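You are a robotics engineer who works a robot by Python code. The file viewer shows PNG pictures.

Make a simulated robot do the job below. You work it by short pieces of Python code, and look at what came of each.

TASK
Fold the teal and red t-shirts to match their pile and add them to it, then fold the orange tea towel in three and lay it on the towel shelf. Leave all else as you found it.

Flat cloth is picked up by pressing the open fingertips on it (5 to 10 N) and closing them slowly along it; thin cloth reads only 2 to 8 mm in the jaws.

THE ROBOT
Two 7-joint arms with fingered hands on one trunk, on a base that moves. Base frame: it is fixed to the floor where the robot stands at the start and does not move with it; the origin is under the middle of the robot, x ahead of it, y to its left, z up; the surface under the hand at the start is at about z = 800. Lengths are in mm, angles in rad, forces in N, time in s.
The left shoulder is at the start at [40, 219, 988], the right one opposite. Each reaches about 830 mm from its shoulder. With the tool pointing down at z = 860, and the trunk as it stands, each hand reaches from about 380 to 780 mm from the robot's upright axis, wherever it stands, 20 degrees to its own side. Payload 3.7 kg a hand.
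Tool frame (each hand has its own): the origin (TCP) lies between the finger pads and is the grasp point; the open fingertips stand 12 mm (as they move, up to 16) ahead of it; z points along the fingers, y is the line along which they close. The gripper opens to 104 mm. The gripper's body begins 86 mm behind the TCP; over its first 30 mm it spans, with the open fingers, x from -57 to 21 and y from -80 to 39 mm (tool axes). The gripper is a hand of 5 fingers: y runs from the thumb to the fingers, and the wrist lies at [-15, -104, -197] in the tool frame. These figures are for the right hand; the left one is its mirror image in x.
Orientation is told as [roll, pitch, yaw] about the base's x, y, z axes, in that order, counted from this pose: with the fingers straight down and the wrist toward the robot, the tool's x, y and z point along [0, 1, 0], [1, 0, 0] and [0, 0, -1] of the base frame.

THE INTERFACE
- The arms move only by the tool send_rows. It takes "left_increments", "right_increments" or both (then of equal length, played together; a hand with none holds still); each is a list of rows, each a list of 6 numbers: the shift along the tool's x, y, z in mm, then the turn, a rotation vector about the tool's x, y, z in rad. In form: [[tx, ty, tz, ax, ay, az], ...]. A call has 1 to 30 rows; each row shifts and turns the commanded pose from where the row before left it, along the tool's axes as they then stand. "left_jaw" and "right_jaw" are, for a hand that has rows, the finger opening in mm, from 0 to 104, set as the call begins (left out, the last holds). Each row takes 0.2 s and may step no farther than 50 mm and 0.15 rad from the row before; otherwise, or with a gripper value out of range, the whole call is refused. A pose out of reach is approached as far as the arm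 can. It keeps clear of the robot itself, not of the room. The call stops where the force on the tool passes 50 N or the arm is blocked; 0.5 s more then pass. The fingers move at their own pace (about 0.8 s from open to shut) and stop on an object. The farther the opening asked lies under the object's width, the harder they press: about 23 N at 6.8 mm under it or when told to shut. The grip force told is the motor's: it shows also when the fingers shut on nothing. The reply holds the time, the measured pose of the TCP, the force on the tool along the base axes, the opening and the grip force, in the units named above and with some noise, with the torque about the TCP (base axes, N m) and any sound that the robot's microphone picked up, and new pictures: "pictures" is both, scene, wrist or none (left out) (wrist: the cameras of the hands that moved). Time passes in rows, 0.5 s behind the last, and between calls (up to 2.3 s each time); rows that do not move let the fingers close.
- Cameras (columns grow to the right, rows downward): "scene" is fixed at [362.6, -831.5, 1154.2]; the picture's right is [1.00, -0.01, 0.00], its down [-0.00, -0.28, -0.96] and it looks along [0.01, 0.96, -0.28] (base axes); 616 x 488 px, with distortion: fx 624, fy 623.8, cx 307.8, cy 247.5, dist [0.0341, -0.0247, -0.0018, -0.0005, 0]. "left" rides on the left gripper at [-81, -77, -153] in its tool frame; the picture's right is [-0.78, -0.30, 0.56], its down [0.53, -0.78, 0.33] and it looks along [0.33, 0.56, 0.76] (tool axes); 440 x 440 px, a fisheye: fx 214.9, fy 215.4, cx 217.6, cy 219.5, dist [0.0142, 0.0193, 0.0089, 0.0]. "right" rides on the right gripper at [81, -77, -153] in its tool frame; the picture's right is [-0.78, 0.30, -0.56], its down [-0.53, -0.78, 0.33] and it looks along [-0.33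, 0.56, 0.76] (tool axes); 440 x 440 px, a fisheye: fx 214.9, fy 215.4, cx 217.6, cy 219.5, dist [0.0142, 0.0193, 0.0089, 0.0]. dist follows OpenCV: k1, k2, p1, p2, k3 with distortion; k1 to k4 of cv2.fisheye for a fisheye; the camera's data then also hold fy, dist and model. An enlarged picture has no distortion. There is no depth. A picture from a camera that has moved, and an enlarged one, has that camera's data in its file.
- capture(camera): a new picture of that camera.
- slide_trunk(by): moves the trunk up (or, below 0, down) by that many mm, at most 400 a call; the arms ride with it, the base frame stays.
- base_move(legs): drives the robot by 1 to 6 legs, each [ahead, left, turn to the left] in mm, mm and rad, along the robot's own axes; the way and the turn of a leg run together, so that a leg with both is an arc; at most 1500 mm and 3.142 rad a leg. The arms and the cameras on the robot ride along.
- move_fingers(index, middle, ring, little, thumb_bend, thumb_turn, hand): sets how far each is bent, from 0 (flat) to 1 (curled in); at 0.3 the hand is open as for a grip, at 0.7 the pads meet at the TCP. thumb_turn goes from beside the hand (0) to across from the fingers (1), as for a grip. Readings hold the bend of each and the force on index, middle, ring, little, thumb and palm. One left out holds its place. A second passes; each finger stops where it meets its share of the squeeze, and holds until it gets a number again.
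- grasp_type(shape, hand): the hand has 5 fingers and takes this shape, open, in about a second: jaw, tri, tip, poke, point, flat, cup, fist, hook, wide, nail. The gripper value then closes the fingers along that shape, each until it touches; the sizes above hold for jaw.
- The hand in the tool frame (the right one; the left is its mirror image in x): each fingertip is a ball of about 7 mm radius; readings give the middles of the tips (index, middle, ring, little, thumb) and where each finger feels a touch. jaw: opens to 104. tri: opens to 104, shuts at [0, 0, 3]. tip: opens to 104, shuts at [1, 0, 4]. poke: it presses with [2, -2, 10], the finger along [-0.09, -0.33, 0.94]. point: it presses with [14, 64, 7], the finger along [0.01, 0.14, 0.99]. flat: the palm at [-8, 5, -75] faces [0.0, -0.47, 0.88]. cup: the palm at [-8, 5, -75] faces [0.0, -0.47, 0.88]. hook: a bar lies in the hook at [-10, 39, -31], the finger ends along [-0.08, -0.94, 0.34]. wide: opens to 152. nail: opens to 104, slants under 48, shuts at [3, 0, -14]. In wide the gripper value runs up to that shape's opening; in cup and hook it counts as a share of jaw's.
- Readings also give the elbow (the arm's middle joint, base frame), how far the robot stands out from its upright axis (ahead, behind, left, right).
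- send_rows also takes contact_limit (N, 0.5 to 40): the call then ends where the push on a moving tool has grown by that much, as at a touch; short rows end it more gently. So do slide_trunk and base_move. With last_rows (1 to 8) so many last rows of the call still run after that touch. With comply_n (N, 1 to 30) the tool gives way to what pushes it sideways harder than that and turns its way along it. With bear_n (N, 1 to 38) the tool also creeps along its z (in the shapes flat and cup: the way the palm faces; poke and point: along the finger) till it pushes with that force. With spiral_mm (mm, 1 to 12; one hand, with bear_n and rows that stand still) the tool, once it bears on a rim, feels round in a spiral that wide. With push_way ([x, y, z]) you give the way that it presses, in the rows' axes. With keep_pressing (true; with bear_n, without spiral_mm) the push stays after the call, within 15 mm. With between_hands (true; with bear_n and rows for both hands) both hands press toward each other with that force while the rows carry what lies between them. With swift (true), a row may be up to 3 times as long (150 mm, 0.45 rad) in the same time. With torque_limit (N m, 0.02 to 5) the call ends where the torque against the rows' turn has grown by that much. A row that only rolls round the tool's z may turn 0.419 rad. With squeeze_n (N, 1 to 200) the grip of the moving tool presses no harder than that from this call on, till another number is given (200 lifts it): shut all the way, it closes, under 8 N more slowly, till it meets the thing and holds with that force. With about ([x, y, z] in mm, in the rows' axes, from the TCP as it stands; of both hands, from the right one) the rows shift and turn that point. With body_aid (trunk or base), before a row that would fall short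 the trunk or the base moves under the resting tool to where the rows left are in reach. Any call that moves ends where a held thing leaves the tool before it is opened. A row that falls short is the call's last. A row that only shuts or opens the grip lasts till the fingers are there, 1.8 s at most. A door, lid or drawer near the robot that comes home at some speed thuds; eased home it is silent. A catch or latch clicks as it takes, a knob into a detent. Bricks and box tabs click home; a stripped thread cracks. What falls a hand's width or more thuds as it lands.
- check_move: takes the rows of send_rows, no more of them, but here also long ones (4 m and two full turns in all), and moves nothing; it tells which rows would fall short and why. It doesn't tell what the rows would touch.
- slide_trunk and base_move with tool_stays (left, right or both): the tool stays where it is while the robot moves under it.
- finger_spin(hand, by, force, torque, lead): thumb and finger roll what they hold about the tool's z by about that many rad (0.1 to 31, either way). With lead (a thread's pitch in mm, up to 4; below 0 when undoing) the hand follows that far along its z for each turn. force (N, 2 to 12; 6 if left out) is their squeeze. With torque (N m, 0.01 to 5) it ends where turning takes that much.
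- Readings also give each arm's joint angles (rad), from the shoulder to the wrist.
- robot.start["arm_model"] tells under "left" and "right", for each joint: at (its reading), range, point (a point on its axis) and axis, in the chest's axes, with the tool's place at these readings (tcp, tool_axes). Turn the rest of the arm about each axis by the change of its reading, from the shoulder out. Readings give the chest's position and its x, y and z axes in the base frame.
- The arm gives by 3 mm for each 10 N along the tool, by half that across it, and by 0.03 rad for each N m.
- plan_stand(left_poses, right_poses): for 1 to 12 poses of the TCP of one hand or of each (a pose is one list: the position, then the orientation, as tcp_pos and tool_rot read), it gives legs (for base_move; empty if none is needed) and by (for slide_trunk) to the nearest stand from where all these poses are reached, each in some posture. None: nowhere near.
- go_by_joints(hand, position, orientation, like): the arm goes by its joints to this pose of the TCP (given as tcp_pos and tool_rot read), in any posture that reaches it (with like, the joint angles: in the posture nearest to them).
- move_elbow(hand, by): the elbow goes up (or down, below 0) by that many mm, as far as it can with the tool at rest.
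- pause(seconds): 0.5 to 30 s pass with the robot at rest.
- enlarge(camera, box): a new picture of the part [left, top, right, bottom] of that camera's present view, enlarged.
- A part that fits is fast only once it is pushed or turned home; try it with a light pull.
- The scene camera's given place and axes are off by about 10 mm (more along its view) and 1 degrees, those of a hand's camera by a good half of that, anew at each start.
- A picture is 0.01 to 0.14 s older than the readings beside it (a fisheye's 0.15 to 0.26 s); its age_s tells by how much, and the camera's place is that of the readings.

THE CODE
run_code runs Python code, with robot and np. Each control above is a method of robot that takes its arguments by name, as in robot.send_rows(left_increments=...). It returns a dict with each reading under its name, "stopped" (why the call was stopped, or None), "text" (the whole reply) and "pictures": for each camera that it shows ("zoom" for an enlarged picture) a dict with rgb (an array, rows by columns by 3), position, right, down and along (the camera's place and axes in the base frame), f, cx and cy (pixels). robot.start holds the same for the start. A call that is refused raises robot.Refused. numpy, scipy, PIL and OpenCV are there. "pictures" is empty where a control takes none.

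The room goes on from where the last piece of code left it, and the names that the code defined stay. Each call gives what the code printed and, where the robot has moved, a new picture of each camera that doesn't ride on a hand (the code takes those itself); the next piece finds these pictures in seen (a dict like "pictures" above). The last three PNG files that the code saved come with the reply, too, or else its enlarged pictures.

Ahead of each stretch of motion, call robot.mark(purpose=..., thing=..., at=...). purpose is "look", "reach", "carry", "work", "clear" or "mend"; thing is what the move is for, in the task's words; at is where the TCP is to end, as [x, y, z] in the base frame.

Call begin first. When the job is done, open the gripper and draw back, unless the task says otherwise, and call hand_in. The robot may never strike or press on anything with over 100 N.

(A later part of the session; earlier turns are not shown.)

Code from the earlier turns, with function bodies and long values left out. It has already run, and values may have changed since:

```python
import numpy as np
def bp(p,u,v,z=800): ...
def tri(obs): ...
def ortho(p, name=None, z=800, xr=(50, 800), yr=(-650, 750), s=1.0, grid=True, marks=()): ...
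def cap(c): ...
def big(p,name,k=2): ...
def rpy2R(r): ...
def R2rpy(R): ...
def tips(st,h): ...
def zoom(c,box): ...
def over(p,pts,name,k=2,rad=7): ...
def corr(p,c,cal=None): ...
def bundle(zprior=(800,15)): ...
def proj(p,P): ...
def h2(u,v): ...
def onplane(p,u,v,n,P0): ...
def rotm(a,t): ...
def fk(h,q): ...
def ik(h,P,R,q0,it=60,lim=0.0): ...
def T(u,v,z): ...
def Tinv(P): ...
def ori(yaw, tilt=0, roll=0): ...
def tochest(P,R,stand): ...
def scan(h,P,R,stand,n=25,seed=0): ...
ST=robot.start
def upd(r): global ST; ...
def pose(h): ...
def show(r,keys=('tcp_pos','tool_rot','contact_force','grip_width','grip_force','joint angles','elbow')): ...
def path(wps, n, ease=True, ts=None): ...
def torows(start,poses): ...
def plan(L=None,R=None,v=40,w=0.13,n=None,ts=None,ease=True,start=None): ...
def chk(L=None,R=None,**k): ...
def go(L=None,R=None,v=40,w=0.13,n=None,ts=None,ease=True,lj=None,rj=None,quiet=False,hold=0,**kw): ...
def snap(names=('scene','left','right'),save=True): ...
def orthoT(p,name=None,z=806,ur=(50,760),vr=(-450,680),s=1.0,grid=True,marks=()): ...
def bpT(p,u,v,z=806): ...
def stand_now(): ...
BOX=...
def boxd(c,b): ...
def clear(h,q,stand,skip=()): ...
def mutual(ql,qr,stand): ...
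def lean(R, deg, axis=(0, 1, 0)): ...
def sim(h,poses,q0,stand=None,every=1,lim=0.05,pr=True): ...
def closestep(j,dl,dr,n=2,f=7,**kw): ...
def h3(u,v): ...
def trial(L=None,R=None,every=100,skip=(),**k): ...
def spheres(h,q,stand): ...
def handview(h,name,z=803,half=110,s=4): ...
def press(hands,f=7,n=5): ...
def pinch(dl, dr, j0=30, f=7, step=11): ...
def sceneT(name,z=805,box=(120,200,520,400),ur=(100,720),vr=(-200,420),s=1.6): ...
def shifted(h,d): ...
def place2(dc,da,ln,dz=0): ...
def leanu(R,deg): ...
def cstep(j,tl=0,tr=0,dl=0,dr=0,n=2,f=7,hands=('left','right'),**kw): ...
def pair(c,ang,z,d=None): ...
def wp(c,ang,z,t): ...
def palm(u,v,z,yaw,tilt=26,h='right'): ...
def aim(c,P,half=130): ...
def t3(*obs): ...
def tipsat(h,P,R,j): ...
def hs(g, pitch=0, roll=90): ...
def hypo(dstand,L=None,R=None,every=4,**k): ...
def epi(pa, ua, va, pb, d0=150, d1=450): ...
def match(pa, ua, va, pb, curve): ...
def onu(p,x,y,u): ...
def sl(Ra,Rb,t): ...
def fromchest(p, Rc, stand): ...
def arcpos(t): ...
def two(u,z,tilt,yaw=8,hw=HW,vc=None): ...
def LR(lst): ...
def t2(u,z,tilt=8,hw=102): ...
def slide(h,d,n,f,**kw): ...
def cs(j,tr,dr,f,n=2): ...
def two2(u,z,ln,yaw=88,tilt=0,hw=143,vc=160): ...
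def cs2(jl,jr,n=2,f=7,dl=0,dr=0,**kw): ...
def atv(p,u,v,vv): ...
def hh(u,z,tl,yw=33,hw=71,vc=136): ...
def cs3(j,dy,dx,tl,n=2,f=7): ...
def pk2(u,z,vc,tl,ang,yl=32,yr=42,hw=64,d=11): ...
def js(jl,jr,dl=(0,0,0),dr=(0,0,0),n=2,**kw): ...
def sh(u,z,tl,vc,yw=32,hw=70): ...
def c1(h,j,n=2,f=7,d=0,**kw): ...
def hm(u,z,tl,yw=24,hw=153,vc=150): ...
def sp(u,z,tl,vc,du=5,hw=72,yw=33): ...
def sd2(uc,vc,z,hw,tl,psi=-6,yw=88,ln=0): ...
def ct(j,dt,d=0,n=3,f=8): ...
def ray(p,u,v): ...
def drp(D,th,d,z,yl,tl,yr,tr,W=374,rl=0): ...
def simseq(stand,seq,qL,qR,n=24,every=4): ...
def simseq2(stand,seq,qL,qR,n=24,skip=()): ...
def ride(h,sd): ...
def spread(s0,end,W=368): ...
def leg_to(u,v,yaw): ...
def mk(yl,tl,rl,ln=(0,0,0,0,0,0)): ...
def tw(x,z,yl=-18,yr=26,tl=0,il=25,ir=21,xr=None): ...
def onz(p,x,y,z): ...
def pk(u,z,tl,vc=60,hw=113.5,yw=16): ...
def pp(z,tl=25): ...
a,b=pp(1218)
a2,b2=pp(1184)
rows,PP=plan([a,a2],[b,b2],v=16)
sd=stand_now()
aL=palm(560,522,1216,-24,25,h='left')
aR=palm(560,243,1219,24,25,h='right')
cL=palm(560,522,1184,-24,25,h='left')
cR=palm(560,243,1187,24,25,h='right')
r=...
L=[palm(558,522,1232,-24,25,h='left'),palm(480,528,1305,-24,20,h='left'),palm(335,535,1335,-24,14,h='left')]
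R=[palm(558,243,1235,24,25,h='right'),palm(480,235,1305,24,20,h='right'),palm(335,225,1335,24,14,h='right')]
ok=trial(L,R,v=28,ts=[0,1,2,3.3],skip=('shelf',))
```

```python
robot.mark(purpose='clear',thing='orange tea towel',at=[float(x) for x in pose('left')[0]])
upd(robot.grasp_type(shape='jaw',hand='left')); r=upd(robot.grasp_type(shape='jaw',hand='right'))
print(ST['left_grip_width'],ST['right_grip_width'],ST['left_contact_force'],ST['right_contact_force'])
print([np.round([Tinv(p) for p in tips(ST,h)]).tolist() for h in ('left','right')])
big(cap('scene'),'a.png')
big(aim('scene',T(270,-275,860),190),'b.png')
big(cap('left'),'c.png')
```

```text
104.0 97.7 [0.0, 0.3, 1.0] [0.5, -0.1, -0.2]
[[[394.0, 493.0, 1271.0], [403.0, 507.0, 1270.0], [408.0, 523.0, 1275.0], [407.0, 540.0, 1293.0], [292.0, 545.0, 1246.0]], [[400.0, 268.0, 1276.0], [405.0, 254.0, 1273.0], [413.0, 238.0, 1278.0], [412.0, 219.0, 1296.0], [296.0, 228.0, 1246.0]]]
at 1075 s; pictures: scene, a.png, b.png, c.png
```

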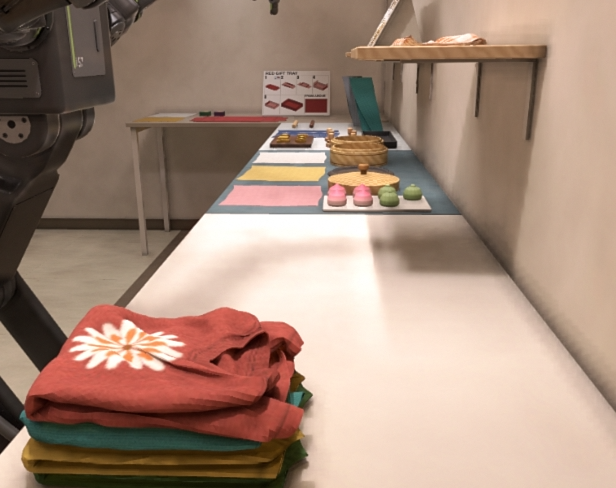

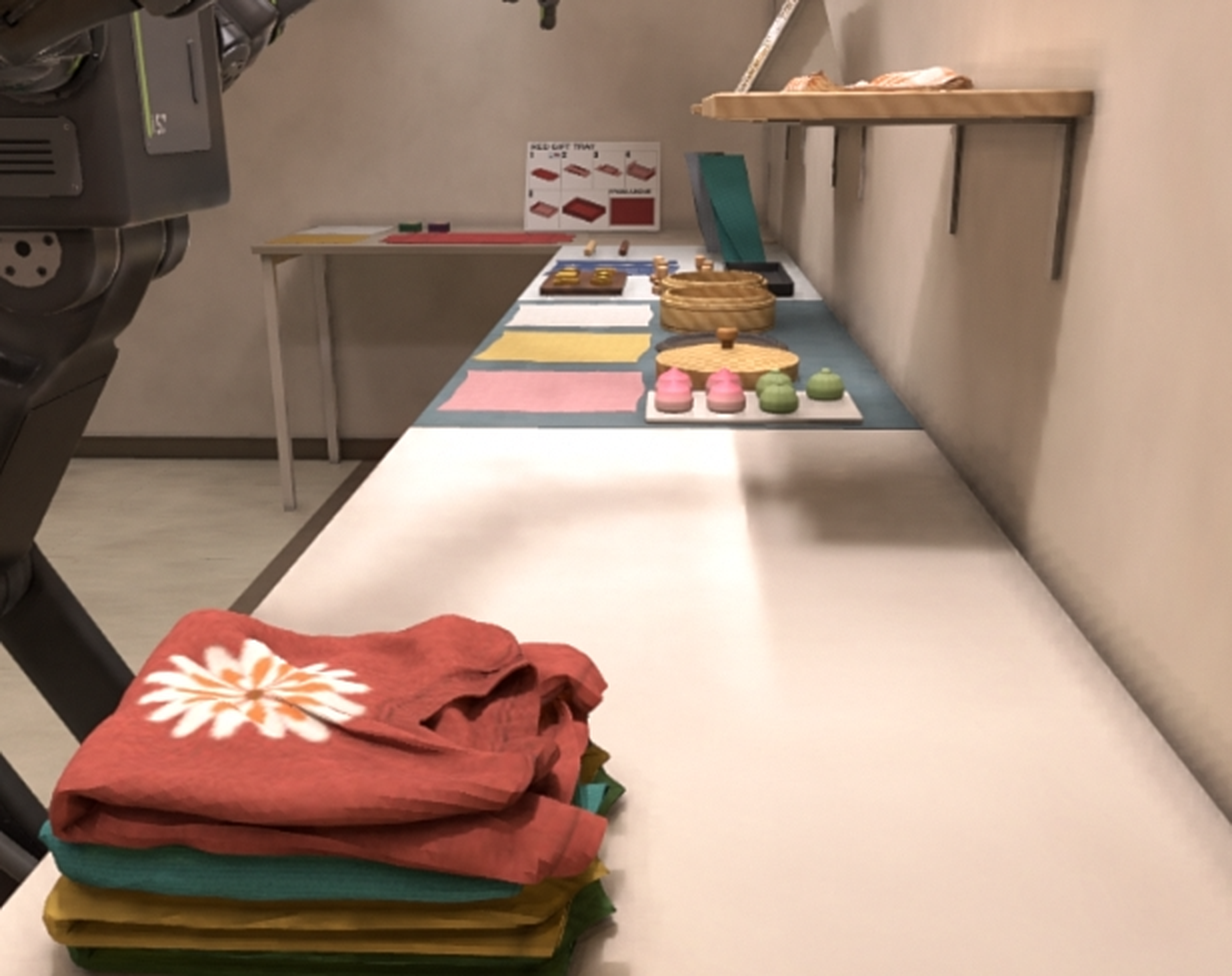

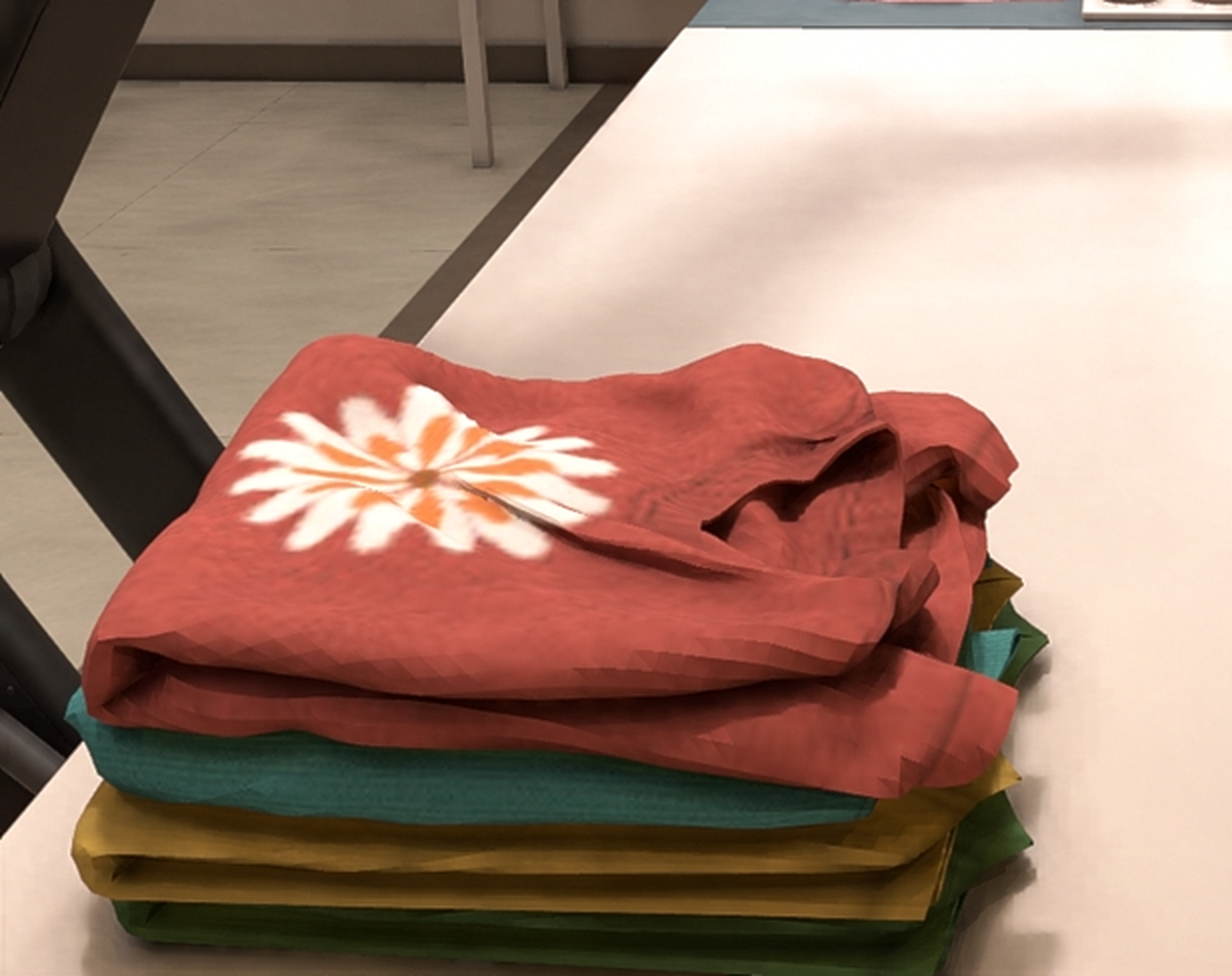

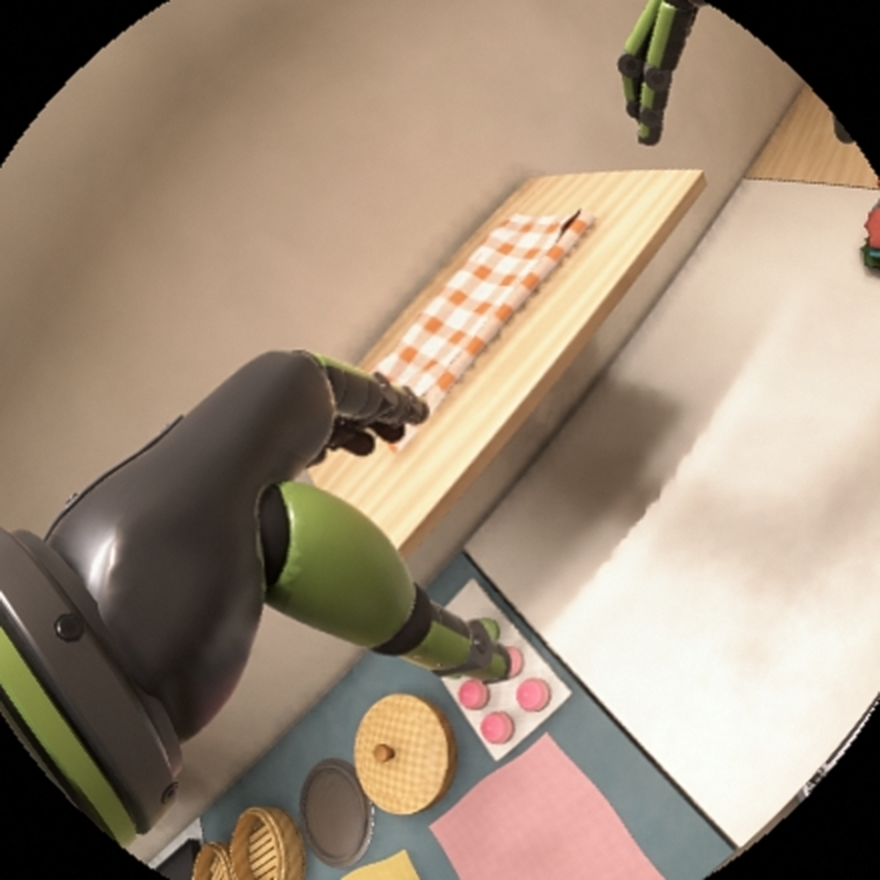

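Request:
hand_in()

```text
Handed in.
```

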